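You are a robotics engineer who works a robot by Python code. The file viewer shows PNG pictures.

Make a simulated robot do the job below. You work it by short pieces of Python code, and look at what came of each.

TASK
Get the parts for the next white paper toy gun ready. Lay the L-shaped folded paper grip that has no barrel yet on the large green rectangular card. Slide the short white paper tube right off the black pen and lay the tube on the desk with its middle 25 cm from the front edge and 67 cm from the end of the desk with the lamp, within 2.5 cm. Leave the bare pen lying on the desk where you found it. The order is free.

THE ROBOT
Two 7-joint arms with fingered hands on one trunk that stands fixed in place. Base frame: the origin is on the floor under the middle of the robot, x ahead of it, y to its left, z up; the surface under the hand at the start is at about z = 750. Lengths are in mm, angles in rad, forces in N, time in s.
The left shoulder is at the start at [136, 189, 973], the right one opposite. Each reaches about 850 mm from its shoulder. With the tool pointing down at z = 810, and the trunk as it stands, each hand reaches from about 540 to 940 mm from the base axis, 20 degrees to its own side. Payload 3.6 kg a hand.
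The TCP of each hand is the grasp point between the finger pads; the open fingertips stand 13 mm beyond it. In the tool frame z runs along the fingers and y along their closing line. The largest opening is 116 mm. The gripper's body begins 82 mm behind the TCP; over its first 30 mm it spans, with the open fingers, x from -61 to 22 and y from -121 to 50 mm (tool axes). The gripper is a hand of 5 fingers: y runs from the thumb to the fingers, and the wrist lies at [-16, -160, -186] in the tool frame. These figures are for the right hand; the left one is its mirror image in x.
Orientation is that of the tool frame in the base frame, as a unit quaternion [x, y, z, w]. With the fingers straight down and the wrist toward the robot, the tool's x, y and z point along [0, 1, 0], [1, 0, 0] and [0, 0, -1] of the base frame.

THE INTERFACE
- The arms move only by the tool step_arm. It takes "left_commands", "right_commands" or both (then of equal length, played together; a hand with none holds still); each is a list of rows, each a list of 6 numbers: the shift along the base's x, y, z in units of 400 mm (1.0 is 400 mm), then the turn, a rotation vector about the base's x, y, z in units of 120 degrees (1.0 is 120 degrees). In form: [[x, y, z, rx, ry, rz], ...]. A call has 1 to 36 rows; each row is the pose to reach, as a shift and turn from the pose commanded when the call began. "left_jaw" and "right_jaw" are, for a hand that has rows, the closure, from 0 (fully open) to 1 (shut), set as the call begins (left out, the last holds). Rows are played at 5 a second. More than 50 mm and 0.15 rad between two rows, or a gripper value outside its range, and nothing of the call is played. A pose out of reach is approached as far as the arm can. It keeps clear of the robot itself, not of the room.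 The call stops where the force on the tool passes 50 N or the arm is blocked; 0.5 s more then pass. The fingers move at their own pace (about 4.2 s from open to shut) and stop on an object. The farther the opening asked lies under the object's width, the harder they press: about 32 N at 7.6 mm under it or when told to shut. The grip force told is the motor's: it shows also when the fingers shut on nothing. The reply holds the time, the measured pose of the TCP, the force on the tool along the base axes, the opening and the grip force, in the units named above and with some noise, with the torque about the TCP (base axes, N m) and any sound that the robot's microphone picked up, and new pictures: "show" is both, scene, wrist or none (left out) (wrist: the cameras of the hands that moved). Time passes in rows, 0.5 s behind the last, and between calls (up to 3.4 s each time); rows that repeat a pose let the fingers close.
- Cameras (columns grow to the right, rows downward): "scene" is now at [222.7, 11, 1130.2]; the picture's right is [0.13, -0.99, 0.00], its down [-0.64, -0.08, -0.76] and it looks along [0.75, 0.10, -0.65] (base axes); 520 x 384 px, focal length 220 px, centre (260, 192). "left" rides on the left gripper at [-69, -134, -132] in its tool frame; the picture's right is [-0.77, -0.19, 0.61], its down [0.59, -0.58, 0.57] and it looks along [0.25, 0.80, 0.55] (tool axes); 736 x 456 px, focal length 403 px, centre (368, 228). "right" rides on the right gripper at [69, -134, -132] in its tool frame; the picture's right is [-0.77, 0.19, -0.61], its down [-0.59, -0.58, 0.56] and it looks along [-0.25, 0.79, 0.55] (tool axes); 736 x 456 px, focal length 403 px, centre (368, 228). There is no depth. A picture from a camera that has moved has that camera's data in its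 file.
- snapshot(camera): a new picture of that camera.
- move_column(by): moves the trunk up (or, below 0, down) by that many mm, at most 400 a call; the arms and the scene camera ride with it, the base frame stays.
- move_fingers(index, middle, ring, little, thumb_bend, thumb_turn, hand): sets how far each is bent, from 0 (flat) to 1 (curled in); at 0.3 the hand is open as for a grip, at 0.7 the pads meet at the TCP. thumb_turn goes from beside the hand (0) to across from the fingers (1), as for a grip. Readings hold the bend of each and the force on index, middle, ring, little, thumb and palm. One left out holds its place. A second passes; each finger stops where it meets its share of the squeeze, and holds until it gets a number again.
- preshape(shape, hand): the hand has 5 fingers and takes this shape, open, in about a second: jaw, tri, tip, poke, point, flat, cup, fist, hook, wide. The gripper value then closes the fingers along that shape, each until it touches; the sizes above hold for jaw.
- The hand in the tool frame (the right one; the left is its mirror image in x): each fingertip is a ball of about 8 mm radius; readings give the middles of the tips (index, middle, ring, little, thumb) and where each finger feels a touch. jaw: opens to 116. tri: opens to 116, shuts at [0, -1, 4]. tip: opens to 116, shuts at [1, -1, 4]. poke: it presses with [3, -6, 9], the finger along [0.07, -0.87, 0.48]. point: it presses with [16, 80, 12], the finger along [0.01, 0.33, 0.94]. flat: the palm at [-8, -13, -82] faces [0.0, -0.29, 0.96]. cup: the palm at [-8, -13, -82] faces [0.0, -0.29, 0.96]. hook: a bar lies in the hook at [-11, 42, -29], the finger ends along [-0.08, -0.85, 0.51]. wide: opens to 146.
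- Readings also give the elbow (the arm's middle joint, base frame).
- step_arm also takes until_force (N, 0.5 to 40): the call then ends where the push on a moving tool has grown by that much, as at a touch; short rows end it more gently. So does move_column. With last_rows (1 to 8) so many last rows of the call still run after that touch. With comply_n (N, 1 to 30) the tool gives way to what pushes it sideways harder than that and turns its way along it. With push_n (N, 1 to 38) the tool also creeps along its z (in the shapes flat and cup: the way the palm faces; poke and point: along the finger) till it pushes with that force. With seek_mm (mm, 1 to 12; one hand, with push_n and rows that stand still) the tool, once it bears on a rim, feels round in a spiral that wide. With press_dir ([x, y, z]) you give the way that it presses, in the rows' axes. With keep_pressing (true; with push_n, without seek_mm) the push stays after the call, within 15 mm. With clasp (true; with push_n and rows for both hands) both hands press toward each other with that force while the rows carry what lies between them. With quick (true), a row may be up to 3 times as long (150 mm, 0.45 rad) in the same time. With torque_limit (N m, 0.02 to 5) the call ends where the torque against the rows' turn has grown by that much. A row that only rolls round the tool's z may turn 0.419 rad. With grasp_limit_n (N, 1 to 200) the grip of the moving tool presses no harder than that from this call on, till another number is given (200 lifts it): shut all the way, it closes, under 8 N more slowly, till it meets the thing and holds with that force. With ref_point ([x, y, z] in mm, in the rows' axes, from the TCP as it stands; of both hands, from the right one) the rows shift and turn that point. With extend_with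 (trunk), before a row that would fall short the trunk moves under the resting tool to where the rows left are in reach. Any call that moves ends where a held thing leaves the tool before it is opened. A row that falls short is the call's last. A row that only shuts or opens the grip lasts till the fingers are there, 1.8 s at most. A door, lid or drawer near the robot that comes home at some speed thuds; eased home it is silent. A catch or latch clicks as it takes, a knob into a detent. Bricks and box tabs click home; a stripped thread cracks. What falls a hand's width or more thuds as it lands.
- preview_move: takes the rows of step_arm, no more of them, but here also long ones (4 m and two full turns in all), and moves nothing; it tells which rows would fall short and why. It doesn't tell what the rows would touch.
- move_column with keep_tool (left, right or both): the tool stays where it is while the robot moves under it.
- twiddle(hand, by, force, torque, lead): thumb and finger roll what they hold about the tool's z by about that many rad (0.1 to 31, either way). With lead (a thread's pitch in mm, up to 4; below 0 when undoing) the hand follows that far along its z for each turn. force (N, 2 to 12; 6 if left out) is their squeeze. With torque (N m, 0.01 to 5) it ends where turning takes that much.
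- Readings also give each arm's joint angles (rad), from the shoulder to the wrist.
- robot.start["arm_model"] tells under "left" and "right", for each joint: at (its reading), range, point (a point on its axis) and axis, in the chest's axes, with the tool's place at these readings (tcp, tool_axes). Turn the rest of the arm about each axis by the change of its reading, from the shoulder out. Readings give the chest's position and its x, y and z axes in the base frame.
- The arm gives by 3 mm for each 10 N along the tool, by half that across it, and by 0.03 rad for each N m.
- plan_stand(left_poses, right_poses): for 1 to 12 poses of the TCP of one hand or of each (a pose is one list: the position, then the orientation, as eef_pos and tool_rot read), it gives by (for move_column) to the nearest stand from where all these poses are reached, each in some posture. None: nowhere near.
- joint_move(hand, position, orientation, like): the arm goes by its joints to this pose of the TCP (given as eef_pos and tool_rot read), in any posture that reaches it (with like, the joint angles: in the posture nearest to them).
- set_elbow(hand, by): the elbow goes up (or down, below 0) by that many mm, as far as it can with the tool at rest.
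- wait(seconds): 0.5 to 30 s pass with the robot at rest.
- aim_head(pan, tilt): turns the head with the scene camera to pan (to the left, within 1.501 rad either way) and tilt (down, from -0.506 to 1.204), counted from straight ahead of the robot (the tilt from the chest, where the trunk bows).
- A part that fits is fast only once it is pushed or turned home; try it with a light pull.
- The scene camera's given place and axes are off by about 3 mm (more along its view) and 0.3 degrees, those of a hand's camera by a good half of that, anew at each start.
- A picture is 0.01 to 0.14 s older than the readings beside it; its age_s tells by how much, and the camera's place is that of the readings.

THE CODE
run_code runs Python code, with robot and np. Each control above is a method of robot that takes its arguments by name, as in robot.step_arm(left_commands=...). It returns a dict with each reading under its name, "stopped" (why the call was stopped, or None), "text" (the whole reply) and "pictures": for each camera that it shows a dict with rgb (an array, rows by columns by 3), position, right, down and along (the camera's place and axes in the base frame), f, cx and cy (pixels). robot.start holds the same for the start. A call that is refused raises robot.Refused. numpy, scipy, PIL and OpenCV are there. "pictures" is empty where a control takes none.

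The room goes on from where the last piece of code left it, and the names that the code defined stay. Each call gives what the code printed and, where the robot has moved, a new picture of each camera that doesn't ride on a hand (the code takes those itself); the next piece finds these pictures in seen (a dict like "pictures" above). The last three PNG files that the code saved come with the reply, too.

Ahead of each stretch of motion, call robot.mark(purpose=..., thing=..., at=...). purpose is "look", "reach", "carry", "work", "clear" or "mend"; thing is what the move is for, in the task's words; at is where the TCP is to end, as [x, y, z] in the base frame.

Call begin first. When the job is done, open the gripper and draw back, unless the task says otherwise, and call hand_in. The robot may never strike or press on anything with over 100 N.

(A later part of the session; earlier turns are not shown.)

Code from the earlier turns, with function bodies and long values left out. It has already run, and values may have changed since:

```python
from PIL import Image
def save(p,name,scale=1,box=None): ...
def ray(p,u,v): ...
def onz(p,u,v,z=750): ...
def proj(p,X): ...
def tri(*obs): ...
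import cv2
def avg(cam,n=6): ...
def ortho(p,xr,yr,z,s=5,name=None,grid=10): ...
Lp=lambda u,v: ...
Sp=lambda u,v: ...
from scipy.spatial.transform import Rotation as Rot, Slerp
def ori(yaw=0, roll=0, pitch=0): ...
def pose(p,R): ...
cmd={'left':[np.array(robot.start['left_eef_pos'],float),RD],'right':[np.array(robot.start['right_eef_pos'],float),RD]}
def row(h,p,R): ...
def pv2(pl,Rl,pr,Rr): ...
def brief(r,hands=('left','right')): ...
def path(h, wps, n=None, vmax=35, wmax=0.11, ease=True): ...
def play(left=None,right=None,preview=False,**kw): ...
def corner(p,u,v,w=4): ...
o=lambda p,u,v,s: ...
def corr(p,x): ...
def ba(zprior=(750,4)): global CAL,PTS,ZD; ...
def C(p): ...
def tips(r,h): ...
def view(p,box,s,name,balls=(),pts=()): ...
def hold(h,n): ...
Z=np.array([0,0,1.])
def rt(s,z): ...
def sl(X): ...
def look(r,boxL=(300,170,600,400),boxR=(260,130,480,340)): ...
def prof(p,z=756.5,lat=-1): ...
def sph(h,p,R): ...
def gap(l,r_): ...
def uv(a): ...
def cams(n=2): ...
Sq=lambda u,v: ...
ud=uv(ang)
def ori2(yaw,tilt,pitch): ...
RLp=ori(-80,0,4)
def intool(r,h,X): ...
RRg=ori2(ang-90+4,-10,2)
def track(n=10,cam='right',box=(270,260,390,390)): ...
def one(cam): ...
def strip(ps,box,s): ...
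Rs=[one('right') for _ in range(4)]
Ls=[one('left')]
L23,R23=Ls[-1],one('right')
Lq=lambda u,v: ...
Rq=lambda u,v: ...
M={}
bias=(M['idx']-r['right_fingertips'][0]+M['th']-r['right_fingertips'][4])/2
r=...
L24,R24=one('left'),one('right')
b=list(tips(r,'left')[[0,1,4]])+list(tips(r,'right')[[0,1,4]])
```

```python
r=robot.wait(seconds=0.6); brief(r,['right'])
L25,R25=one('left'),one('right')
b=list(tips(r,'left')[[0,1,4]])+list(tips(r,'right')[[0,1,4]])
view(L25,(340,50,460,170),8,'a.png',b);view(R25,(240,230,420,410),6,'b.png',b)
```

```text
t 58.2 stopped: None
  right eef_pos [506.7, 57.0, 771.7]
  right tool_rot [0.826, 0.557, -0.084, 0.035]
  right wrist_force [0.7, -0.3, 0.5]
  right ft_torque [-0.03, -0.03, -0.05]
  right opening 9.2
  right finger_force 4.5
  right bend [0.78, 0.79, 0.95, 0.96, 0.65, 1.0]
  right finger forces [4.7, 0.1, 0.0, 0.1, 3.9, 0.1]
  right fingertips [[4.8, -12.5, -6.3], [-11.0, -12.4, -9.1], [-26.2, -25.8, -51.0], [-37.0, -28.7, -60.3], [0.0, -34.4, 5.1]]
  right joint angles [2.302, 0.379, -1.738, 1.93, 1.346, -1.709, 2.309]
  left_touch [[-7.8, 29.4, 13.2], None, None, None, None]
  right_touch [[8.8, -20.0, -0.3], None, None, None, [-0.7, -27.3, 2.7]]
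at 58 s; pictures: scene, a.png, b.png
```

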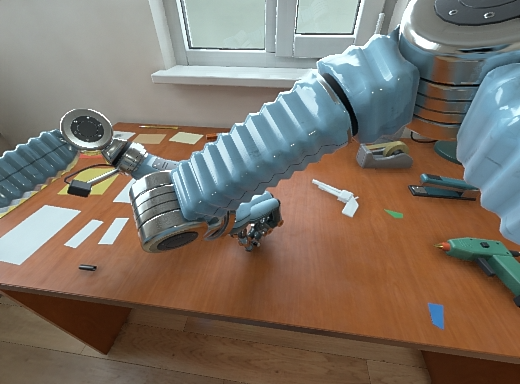

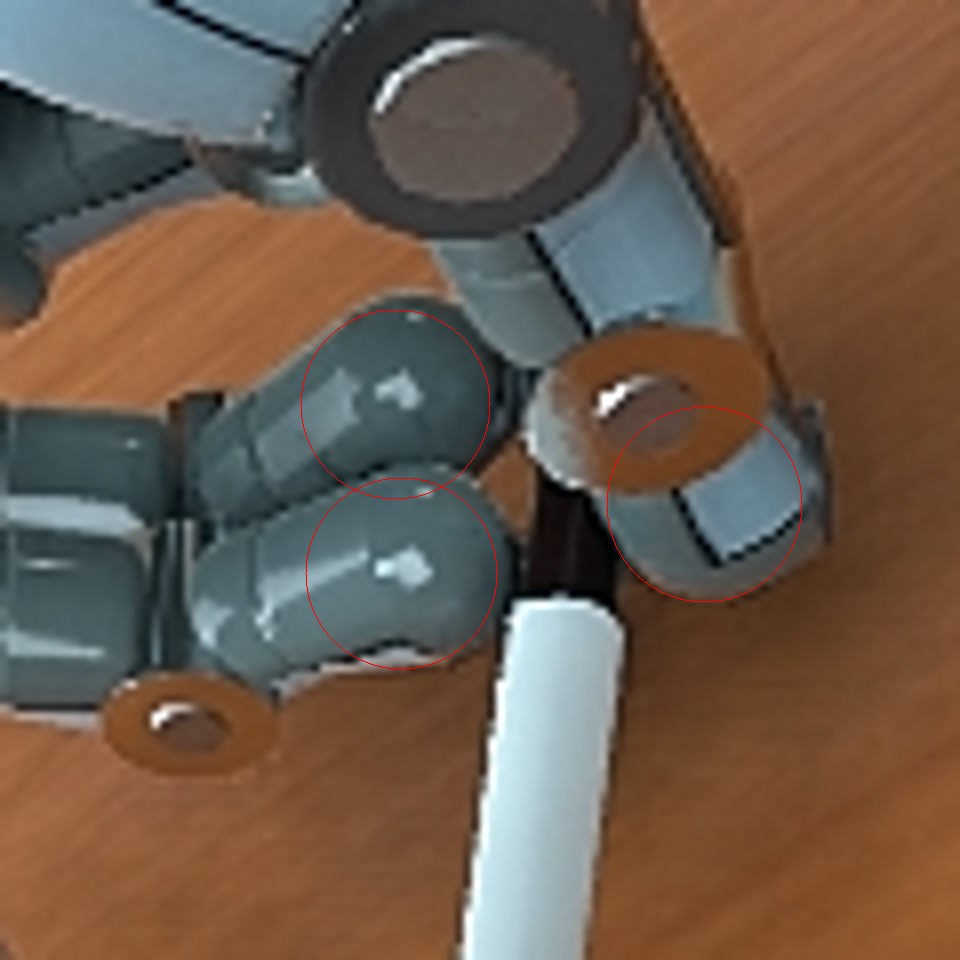

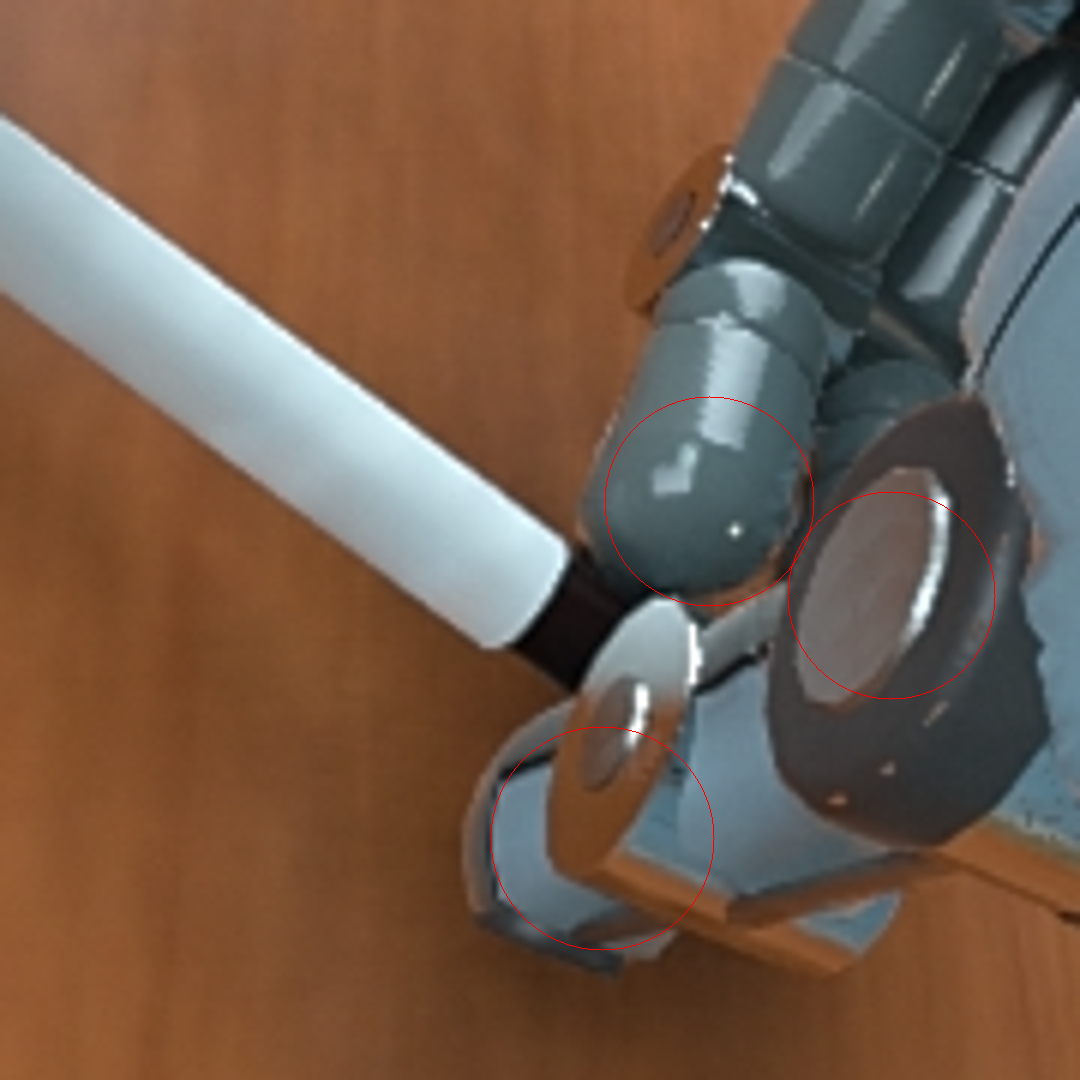

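```python
robot.mark(purpose='mend',thing='black pen',at=cmd['right'][0].round(0).tolist())
r=robot.move_fingers(index=0.70,middle=0.70,thumb_bend=0.62,hand='right')
brief(r,['right'])
G5=cmd['right'][0]+RRg.apply([0,-5,0])
r=play(right=path('right',[(G5,RRg)],n=3),grasp_limit_n=12)
brief(r,['right'])
def two(r):
    L,R=one('left'),one('right')
    b=list(tips(r,'left')[[0,1,4]])+list(tips(r,'right')[[0,1,4]])
    view(L,(320,40,480,180),7,'a.png',b);view(R,(240,230,420,410),6,'b.png',b); return L,R
L26,R26=two(r)
```

```text
t 59.5 stopped: None
  right eef_pos [506.7, 56.9, 771.7]
  right tool_rot [0.825, 0.558, -0.084, 0.035]
  right wrist_force [-0.3, 0.1, 0.8]
  right ft_torque [0.02, 0.01, 0.0]
  right opening 16.7
  right finger_force 0.0
  right bend [0.73, 0.74, 0.95, 0.96, 0.65, 1.0]
  right finger forces [0.0, 0.0, 0.0, 0.0, 0.0, 0.1]
  right fingertips [[5.5, -1.2, 0.2], [-11.1, -1.6, -2.5], [-26.2, -25.8, -51.0], [-37.0, -28.7, -60.3], [-0.3, -31.8, 5.8]]
  right joint angles [2.304, 0.379, -1.738, 1.93, 1.346, -1.709, 2.309]
  left_touch [[-8.1, 30.4, 13.3], None, None, None, None]
t 60.6 stopped: None
  right eef_pos [501.8, 57.7, 770.0]
  right tool_rot [0.825, 0.558, -0.083, 0.035]
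  right wrist_force [-0.2, -0.1, 0.1]
  right ft_torque [0.02, -0.01, -0.02]
  right opening 22.5
  right finger_force 0.1
  right bend [0.7, 0.7, 0.95, 0.96, 0.65, 1.0]
  right finger forces [0.0, 0.0, 0.0, 0.1, 0.0, 0.1]
  right fingertips [[8.6, 7.4, 5.2], [-9.9, 8.1, 5.2], [-26.2, -25.8, -51.0], [-37.0, -28.7, -60.3], [-0.9, -28.8, 5.7]]
  right joint angles [2.304, 0.372, -1.733, 1.937, 1.353, -1.716, 2.321]
  left_touch [[-8.8, 31.0, 14.0], None, None, None, None]
at 61 s; pictures: scene, a.png, b.png
```

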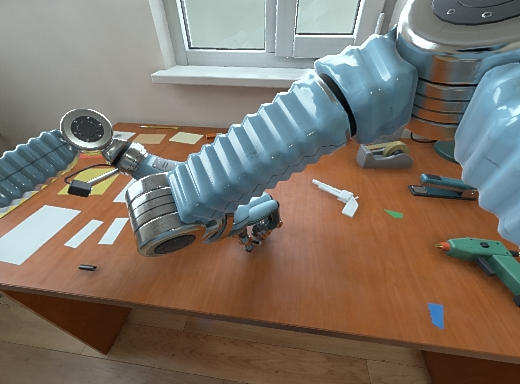

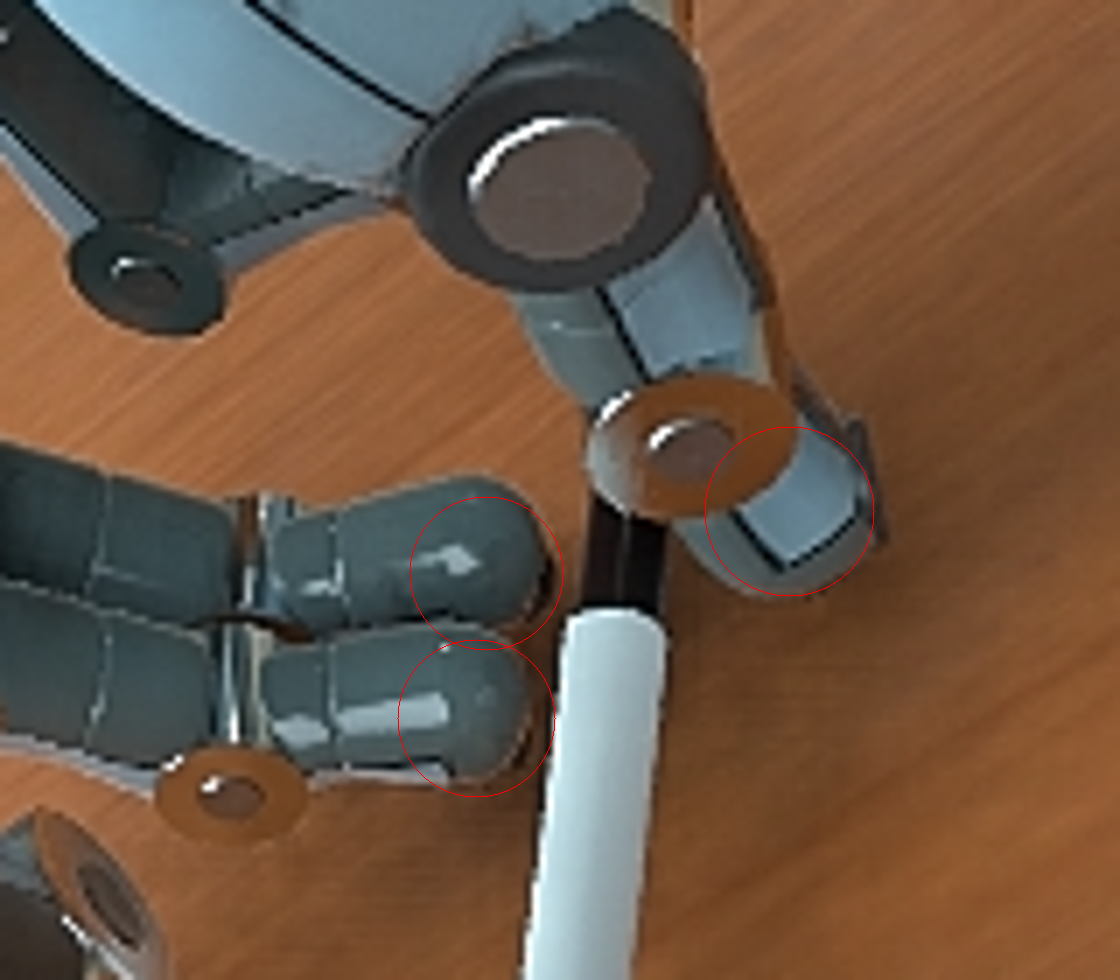

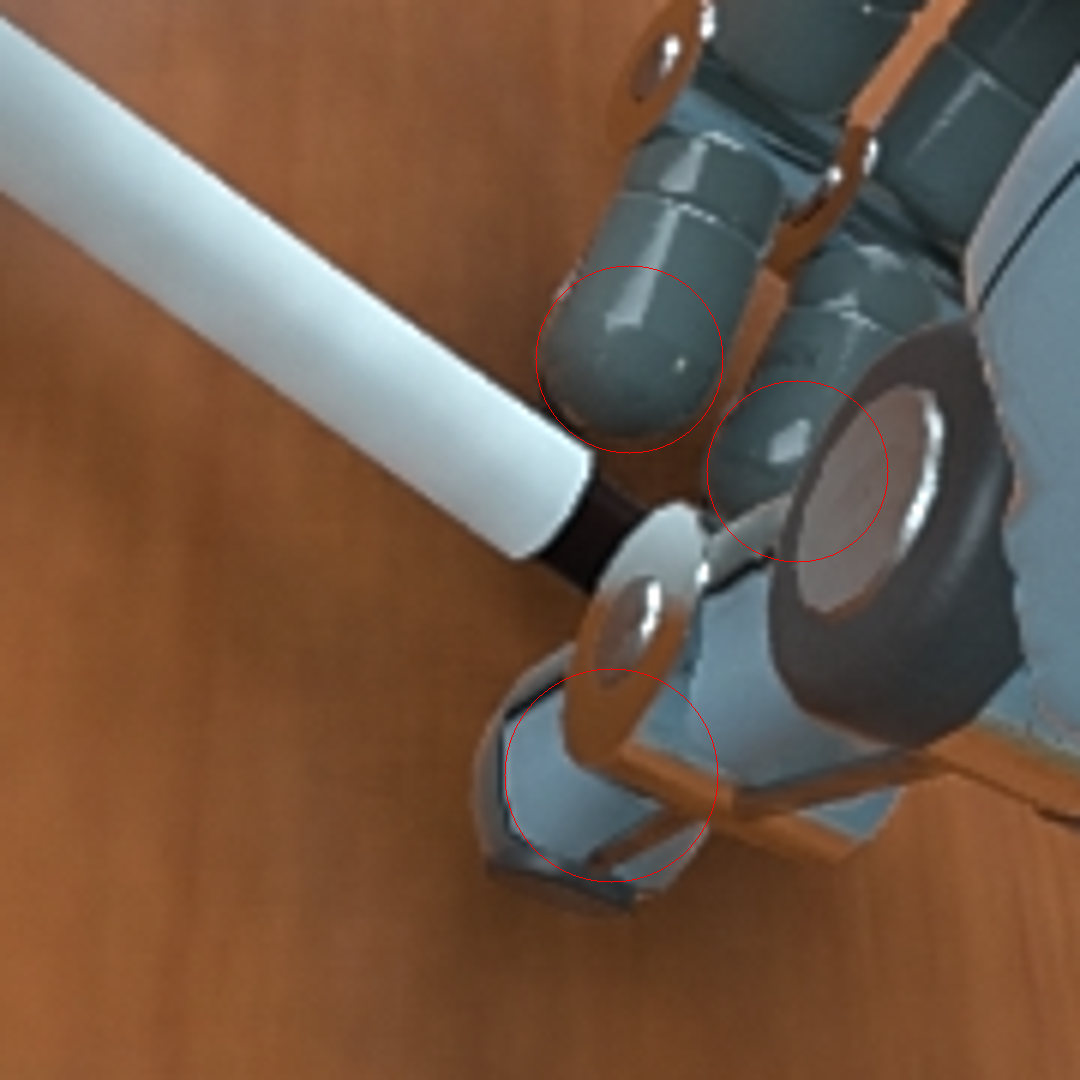

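```python
def meas(r,L,R,obs):
    M={}
    for n,(a,b_) in obs.items():
        X,e=tri((L,320+a[0]/7,40+a[1]/7),(R,240+b_[0]/6,230+b_[1]/6)); M[n]=intool(r,'right',X)
    bias=(M['idx']-r['right_fingertips'][0]+M['th']-r['right_fingertips'][4])/2
    print('bias',bias,{k:M[k]-bias for k in M})
meas(r,L26,R26,dict(tr=[(615,645),(553,505)],idx=[(457,700),(630,349)],th=[(785,512),(590,785)]))
r=robot.move_fingers(thumb_bend=0.65,hand='right')
brief(r,['right'])
L27,R27=two(r)
```

```text
bias [ 1.8 -2.  -3. ] {'tr': array([ 11.3, -13.3,   2.1]), 'idx': array([8.6, 6.9, 3.5]), 'th': array([ -0.9, -28.3,   7.4])}
t 61.9 stopped: None
  right eef_pos [502.1, 57.8, 769.9]
  right tool_rot [0.825, 0.558, -0.084, 0.035]
  right wrist_force [0.3, -0.2, -0.9]
  right ft_torque [-0.02, -0.05, 0.03]
  right opening 11.7
  right finger_force 0.1
  right bend [0.7, 0.7, 0.95, 0.96, 0.65, 1.0]
  right finger forces [0.0, 0.1, 0.0, 0.1, 0.1, 0.0]
  right fingertips [[8.6, 7.4, 5.2], [-9.9, 8.1, 5.2], [-26.2, -25.8, -51.0], [-37.0, -28.7, -60.3], [0.5, -18.0, 4.0]]
  right joint angles [2.304, 0.372, -1.733, 1.937, 1.353, -1.716, 2.32]
  left_touch [[-8.4, 29.3, 13.4], None, None, None, None]
at 62 s; pictures: scene, a.png, b.png
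```

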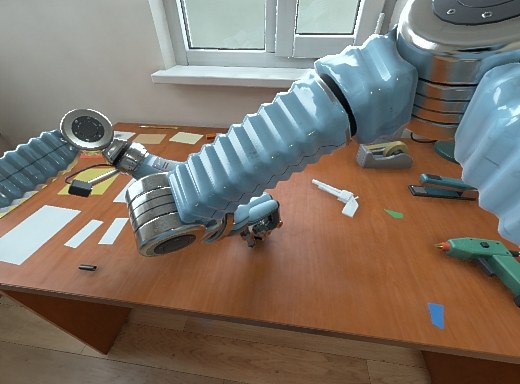

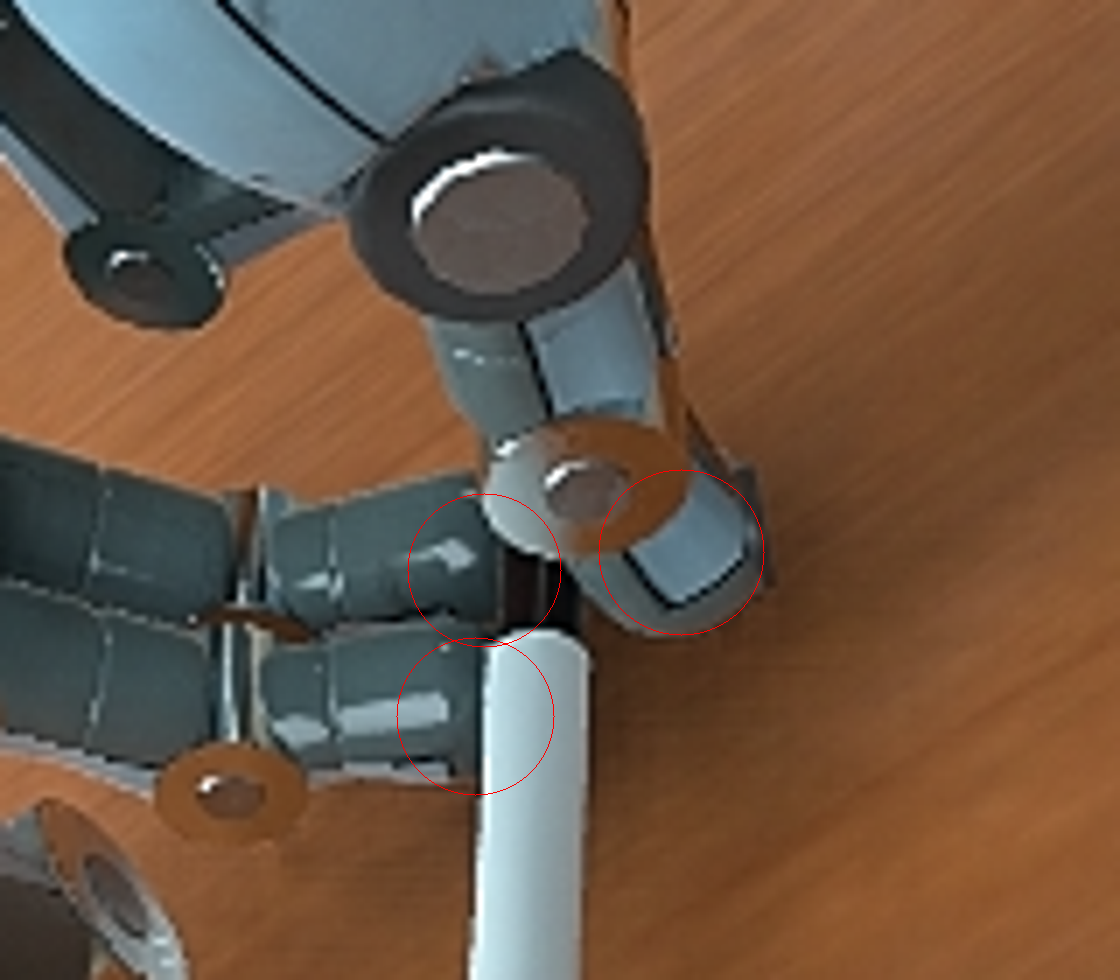

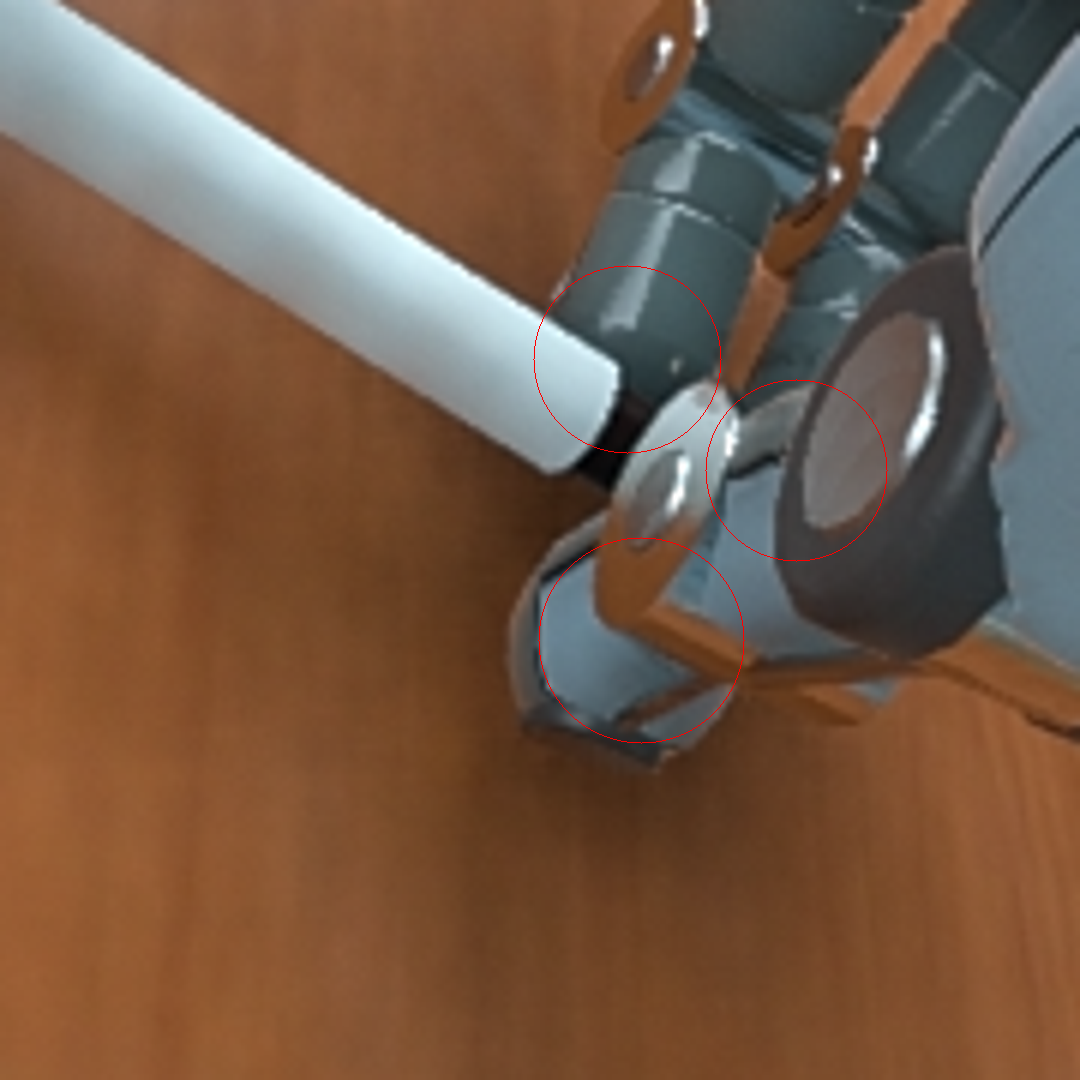

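```python
meas(r,L27,R27,dict(tr=[(538,662),(586,420)],idx=[(455,699),(628,349)],th=[(678,550),(622,645)]))
G6=cmd['right'][0]+RRg.apply([-1.2,-1.5,-2.8])
r=play(right=path('right',[(G6,RRg)],n=2))
L28,R28=one('left'),one('right')
r=robot.move_fingers(index=0.77,middle=0.77,hand='right')
brief(r,['right'])
L29,R29=two(r)
Image.fromarray(np.vstack([strip([L27,L28,L29],(350,80,470,170),4),strip([R27,R28,R29],(290,260,410,370),4)])).save('c.png')
```

```text
bias [ 1.9 -2.  -3.1] {'tr': array([11.5, -5.7,  0.5]), 'idx': array([8.4, 7.4, 4. ]), 'th': array([  0.7, -18. ,   5.2])}
t 64.6 stopped: None
  right eef_pos [500.1, 59.1, 774.3]
  right tool_rot [0.825, 0.558, -0.084, 0.035]
  right wrist_force [0.4, -0.1, 1.1]
  right ft_torque [0.0, -0.01, -0.03]
  right opening 4.8
  right finger_force 9.0
  right bend [0.73, 0.73, 0.95, 0.96, 0.65, 1.0]
  right finger forces [6.8, 2.1, 0.0, 0.1, 9.1, 0.0]
  right fingertips [[6.8, -0.5, 0.6], [-10.8, 0.3, 0.7], [-26.2, -25.8, -51.0], [-37.0, -28.7, -60.3], [1.0, -19.8, 3.7]]
  right joint angles [2.309, 0.374, -1.726, 1.943, 1.36, -1.721, 2.321]
  left_touch [[-7.0, 30.2, 13.4], None, None, None, None]
  right_touch [[6.8, -6.5, 1.2], [-10.5, -6.5, 1.7], None, None, [0.3, -14.6, 2.7]]
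at 65 s; pictures: scene, a.png, b.png, c.png
```

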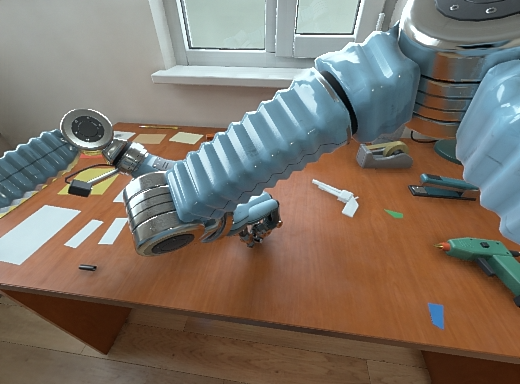

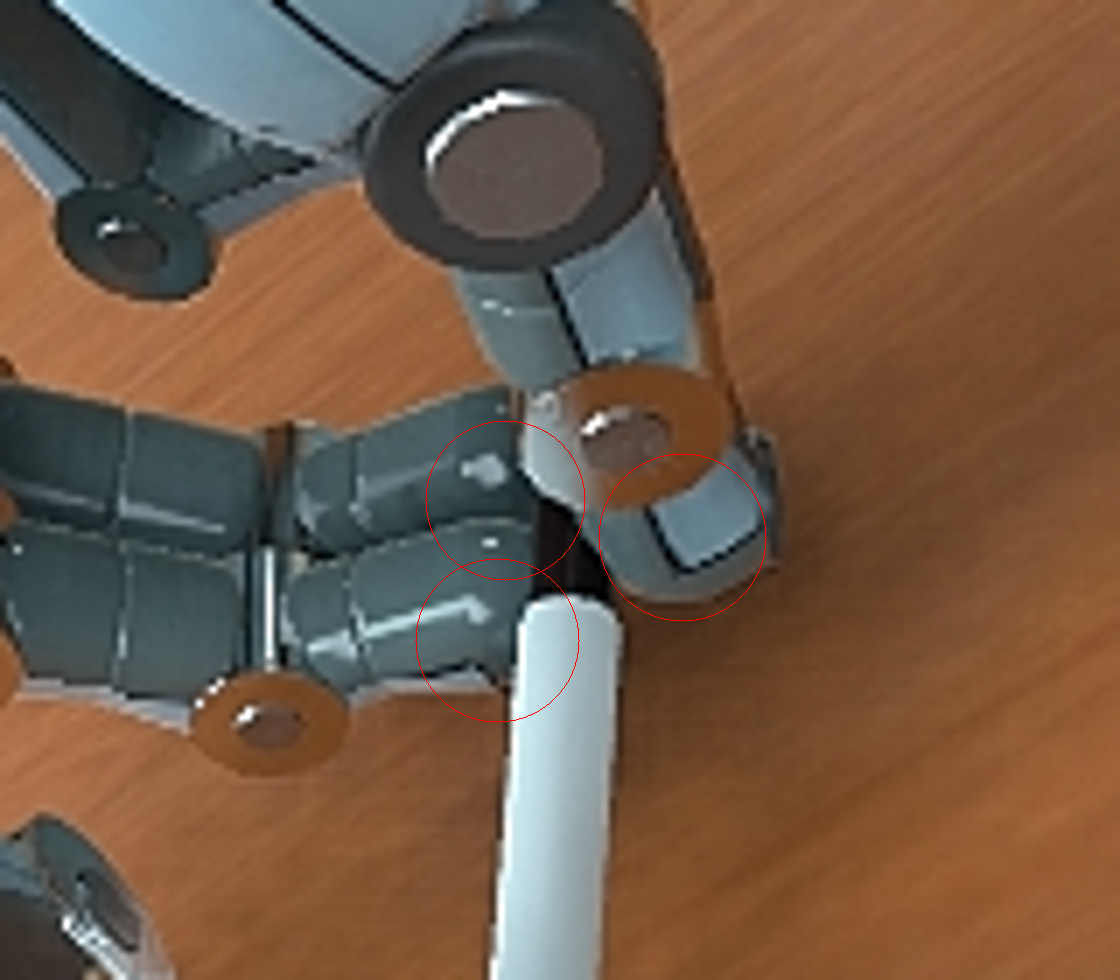

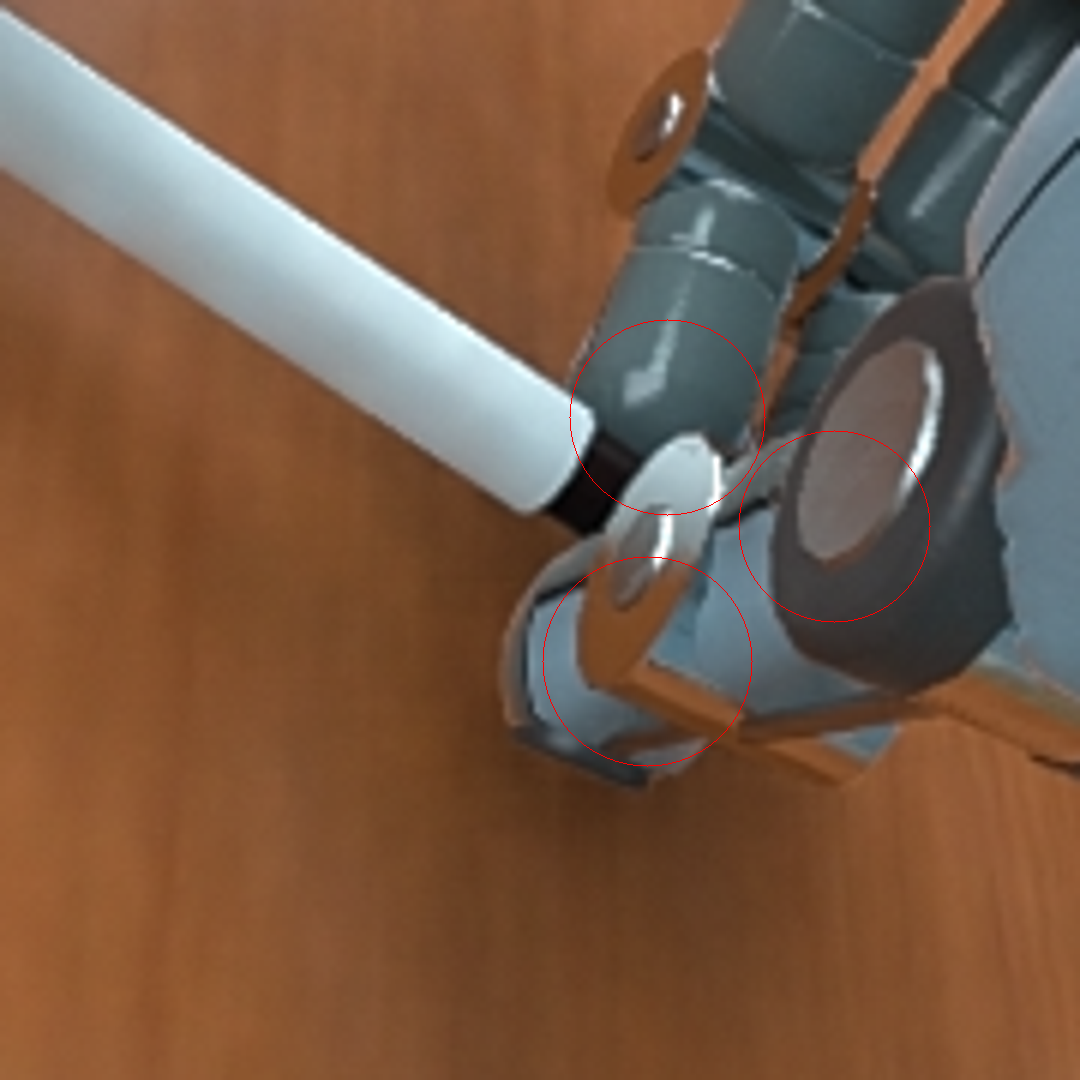

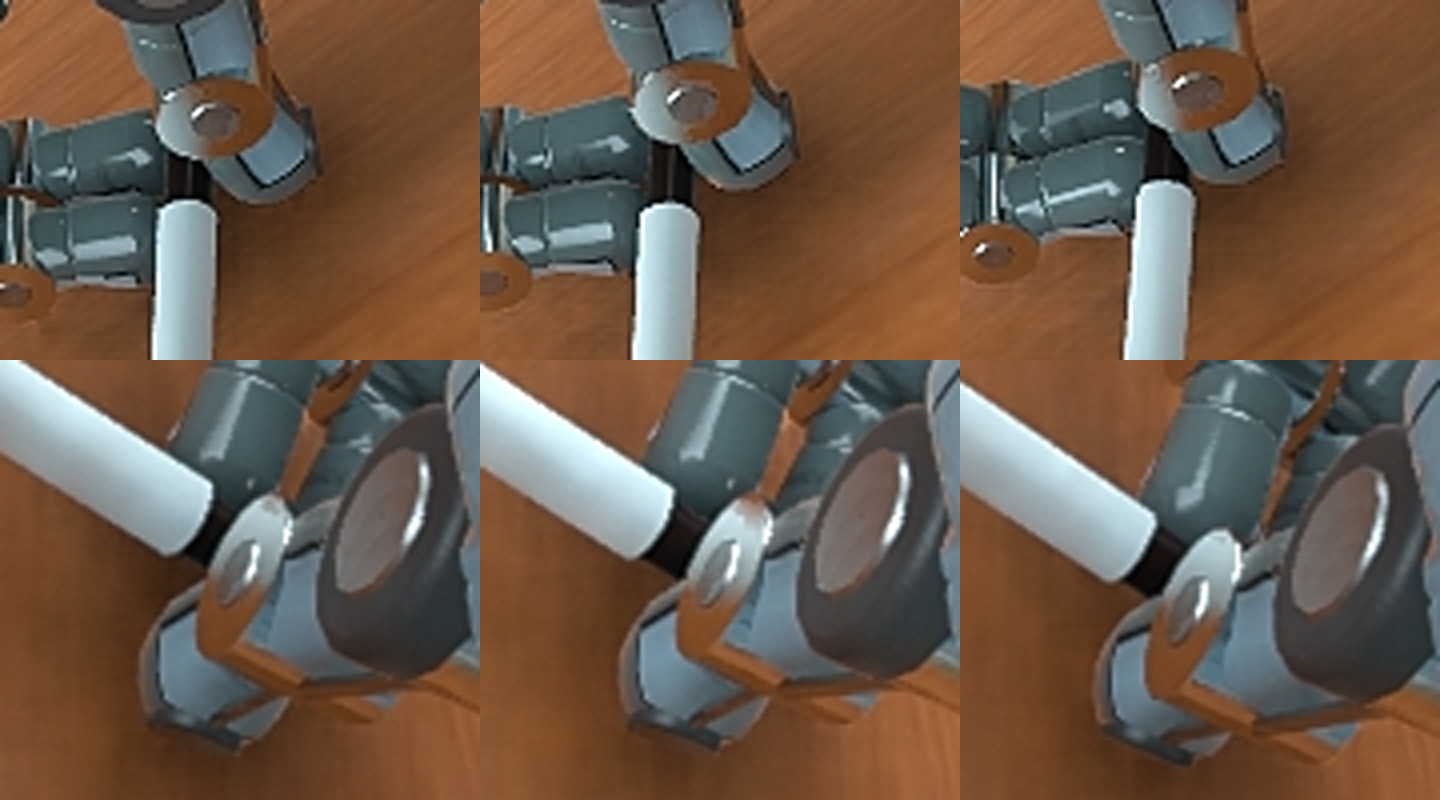

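```python
cmd['left']=[np.array(r['left_eef_pos'],float)-Z*1,RLp]; c=cmd['left'][0].copy()
robot.mark(purpose='clear',thing='black pen',at=(c+Z*25).round(0).tolist())
r=play(left=[(c+Z*z+ud*s,RLp) for z,s in [(3,0),(12,1),(25,4)]])
brief(r,['right'])
L30,R30=one('left'),one('right')
view(L30,(320,30,560,360),3,'a.png');view(R30,(40,130,420,400),3.5,'b.png',tips(r,'right')[[0,1,4]])
yw=-22; uh=uv(yw+90); RRh=ori2(yw,0,24); RLh=ori2(yw,0,-18)
AX=np.array([550,40,788.])
HR=AX-RRh.apply([0,-10.5,2]); HL=AX+uh*70-RLh.apply([0,-3,3.5])
HLh=HL+RLh.apply([6,0,-24])
pl=path('left',[(np.array([575,175,825.]),ori(-55,0,-6)),(HLh,RLh)],n=13); pr=path('right',[(cmd['right'][0]+Z*8,ori2(yw,-7,4)),(HR,RRh)],n=10); pr=pr+[pr[-1]]*3
print([gap(a,b)[0] for a,b in zip(pl,pr)],gap((HL,RLh),(HR,RRh)))
t=play(left=pl+[(HL,RLh),(HL+uh*60,RLh),(HL+uh*125,RLh)],right=pr+[pr[-1]]*3,preview=True)
```

```text
t 65.7 stopped: None
  right eef_pos [500.4, 59.0, 774.3]
  right tool_rot [0.825, 0.558, -0.084, 0.035]
  right wrist_force [0.4, -0.8, 0.1]
  right ft_torque [-0.04, 0.05, 0.01]
  right opening 4.7
  right finger_force 8.4
  right bend [0.73, 0.73, 0.95, 0.96, 0.65, 1.0]
  right finger forces [6.4, 2.2, 0.0, 0.1, 8.5, 0.0]
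  right fingertips [[6.8, -0.5, 0.6], [-10.8, 0.3, 0.7], [-26.2, -25.8, -51.0], [-37.0, -28.7, -60.3], [1.6, -19.3, 4.7]]
  right joint angles [2.311, 0.374, -1.726, 1.943, 1.36, -1.721, 2.32]
  right_touch [[6.1, -7.4, 0.9], [-10.3, -6.2, 1.1], None, None, [0.2, -13.7, 3.3]]
[45.2, 48.7, 50.1, 51.7, 53.2, 45.4, 31.0, 21.8, 17.9, 17.9, 16.5, 17.0, 18.0] (28.1, (8, 16))
every row is in reach
left fingertips at the last pose, as now bent (base frame): [[650.0, 199.0, 795.0], [657.0, 216.0, 795.0], [597.0, 259.0, 831.0], [596.0, 271.0, 839.0], [598.0, 230.0, 776.0]]
right fingertips at the last pose, as now bent (base frame): [[560.0, 42.0, 784.0], [554.0, 25.0, 783.0], [546.0, 12.0, 841.0], [543.0, 1.0, 850.0], [540.0, 43.0, 787.0]]
at 66 s; pictures: scene, a.png, b.png
```

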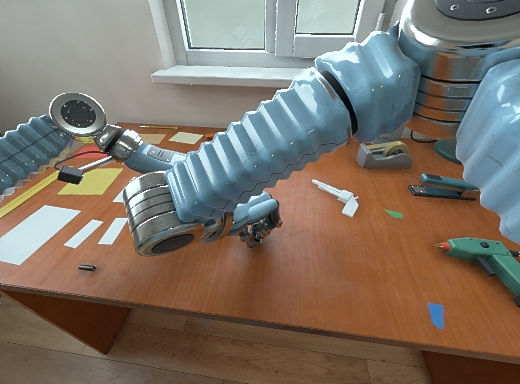

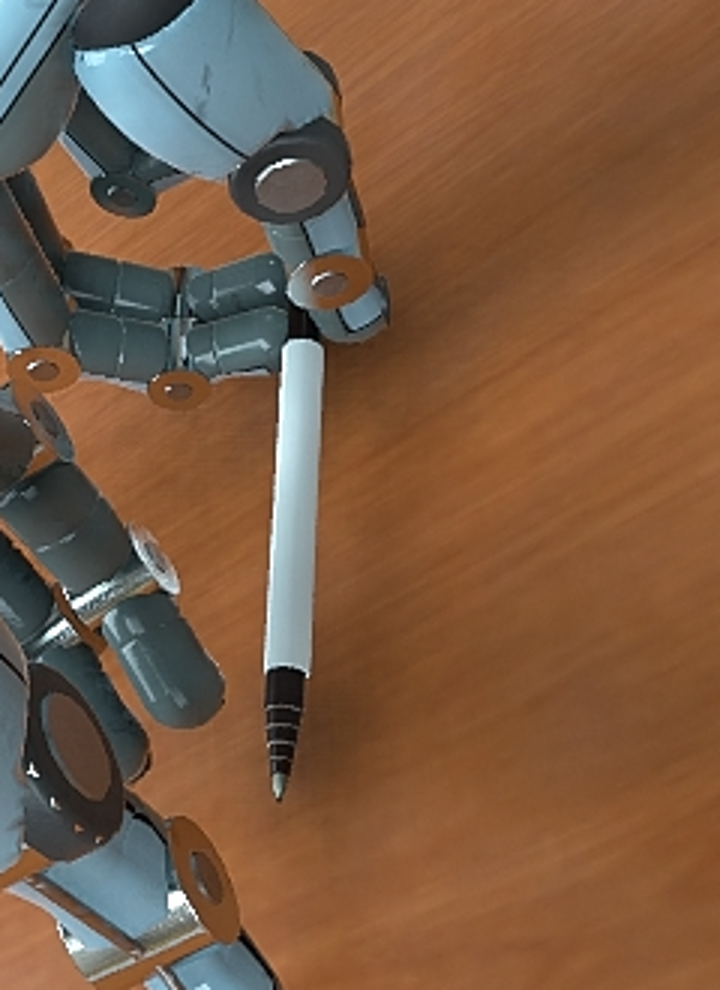

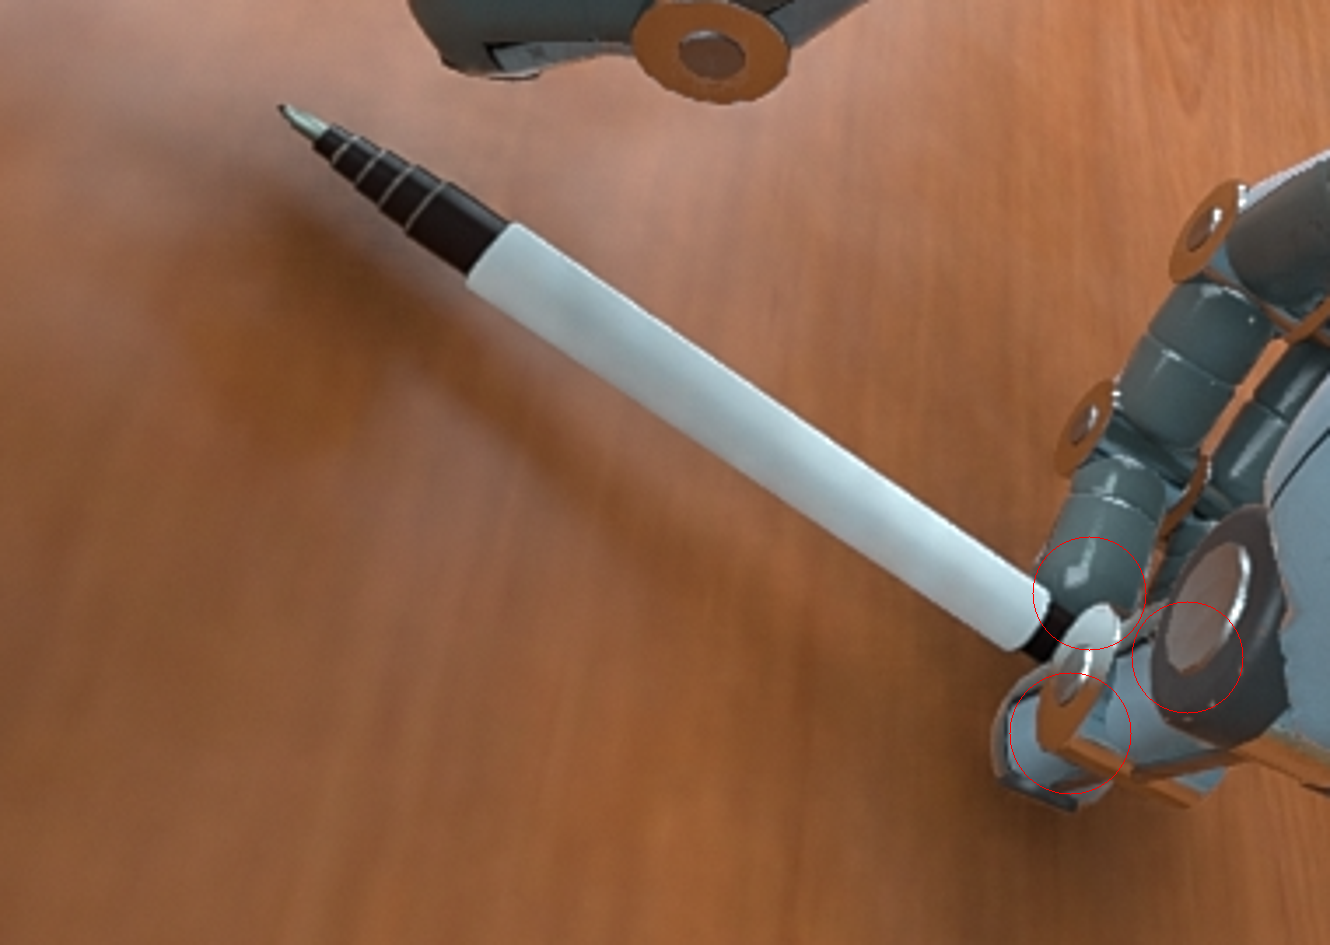

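```python
Lq=lambda u,v:(L30,320+u/3,30+v/3); Rq=lambda u,v:(R30,40+u/3.5,130+v/3.5)
M={}
for n,ob in dict(tr=[Lq(302,350),Rq(1030,623)],tf=[Lq(288,672),Rq(491,254)],tip=[Lq(279,799),Rq(281,107)],th=[Lq(352,307),Rq(1054,735)]).items():
    X,e=tri(*ob); M[n]=intool(r,'right',X); print(n,sl(X),M[n],e)
dpen=M['tip']-M['tr']; dpen/=np.linalg.norm(dpen); print(np.round(dpen,3).tolist())
fix=Rot.align_vectors([[1,0,0]],[dpen])[0]
RRh=ori2(yw,0,27)*fix; RLh=ori2(yw,0,-21)
HR=AX-RRh.apply([0,-10.5,2]); HL=AX+uh*70-RLh.apply([0,-3,3.5])
HLh=HL+RLh.apply([5,-2,-18])
pl=path('left',[(np.array([575,175,828.]),ori(-55,0,-8)),(HLh,RLh)],n=13); pr=path('right',[(cmd['right'][0]+Z*8,ori2(yw,-7,4)),(HR,RRh)],n=10); pr=pr+[pr[-1]]*3
def pengap(a,b):
    P=b[0]+b[1].apply(np.array([0,-10.5,2])+np.arange(0,125,5)[:,None]*dpen); T=a[0]+a[1].apply([[-9,22,4],[9,22,4],[0,-18,5],[0,-30,5]])
    return round(float(np.linalg.norm(P[:,None]-T[None],axis=-1).min()-14),1)
g=[gap(a,b)[0] for a,b in zip(pl,pr)]; g2=[pengap(a,b) for a,b in zip(pl,pr)]; print(g,g2)
t=play(left=pl+[(HL,RLh),(HL+uh*60,RLh),(HL+uh*125,RLh)],right=pr+[pr[-1]]*3,preview=True)
if t['text'].startswith('every') and min(g)>12 and min(g2)>5:
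    robot.mark(purpose='reach',thing='short white paper tube',at=HL.round(0).tolist())
    robot.move_fingers(index=0.62,middle=0.62,thumb_bend=0.645,hand='left')
    r=play(left=pl,right=pr)
    brief(r)
    L31,R31=one('left'),one('right')
    b=list(tips(r,'left')[[0,1,4]])+list(tips(r,'right')[[0,1,4]])
    view(L31,(300,180,620,420),4,'a.png',b);view(R31,(100,130,420,390),4,'b.png',b)
```

```text
tr [ 33.8   5.7 775.8] [ 15.4 -14.6  -3.8] [array([0.7, 0.3]), array([ 0.8, -0.7])]
tf [110.1  -1.6 763.6] [ 92.9 -16.3  -5.3] [array([0.1, 0. ]), array([0.1, 0. ])]
tip [135.4  -3.5 759.7] [118.6 -16.3  -5.9] [array([0.1, 0. ]), array([ 0.1, -0. ])]
th [ 24.   -4.7 775.3] [  6.5 -25.5  -1.3] [array([0.4, 0.1]), array([ 0.5, -0.5])]
[1.0, -0.017, -0.021]
[45.4, 49.2, 49.3, 50.8, 49.5, 40.9, 27.5, 21.6, 20.5, 20.8, 22.7, 25.2, 26.5] [15.1, 13.5, 18.0, 23.3, 29.3, 33.0, 25.1, 21.6, 19.1, 15.9, 15.2, 12.2, 9.7]
every row is in reach
left fingertips at the last pose, as now bent (base frame): [[650.0, 200.0, 797.0], [656.0, 216.0, 797.0], [595.0, 259.0, 829.0], [593.0, 272.0, 836.0], [598.0, 230.0, 774.0]]
right fingertips at the last pose, as now bent (base frame): [[560.0, 42.0, 783.0], [553.0, 25.0, 783.0], [549.0, 12.0, 841.0], [546.0, 2.0, 851.0], [540.0, 43.0, 788.0]]
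t 69.9 stopped: None
  left eef_pos [570.6, 112.2, 806.7]
  left tool_rot [0.816, 0.548, 0.101, 0.153]
  left wrist_force [0.8, -0.2, -1.2]
  left ft_torque [0.01, 0.03, -0.03]
  left opening 38.8
  left finger_force 0.1
  left bend [0.62, 0.62, 0.95, 0.96, 0.61, 1.0]
  left finger forces [0.0, 0.0, 0.0, 0.0, 0.1, 0.0]
  left fingertips [[-8.1, 19.7, 4.8], [9.2, 19.0, 4.8], [26.0, -26.1, -51.4], [37.2, -28.8, -60.0], [0.8, -32.7, 6.5]]
  left joint angles [0.614, 1.061, -0.271, 2.466, 0.44, -1.066, 0.815]
  right eef_pos [558.2, 35.1, 782.6]
  right tool_rot [0.808, 0.541, -0.14, -0.187]
  right wrist_force [0.3, -0.7, -0.2]
  right ft_torque [0.02, 0.03, 0.02]
  right opening 4.7
  right finger_force 8.8
  right bend [0.73, 0.73, 0.95, 0.96, 0.65, 1.0]
  right finger forces [6.4, 2.0, 0.1, 0.1, 8.4, 0.1]
  right fingertips [[6.8, -0.5, 0.6], [-10.8, 0.3, 0.7], [-26.2, -25.8, -51.0], [-37.0, -28.7, -60.3], [1.6, -19.3, 4.7]]
  right joint angles [2.154, 0.707, -1.604, 1.752, 1.515, -1.443, 1.885]
  right_touch [[5.8, -7.1, -0.5], [-11.2, -6.2, 1.1], None, None, [0.5, -14.0, 2.5]]
at 70 s; pictures: scene, a.png, b.png
```

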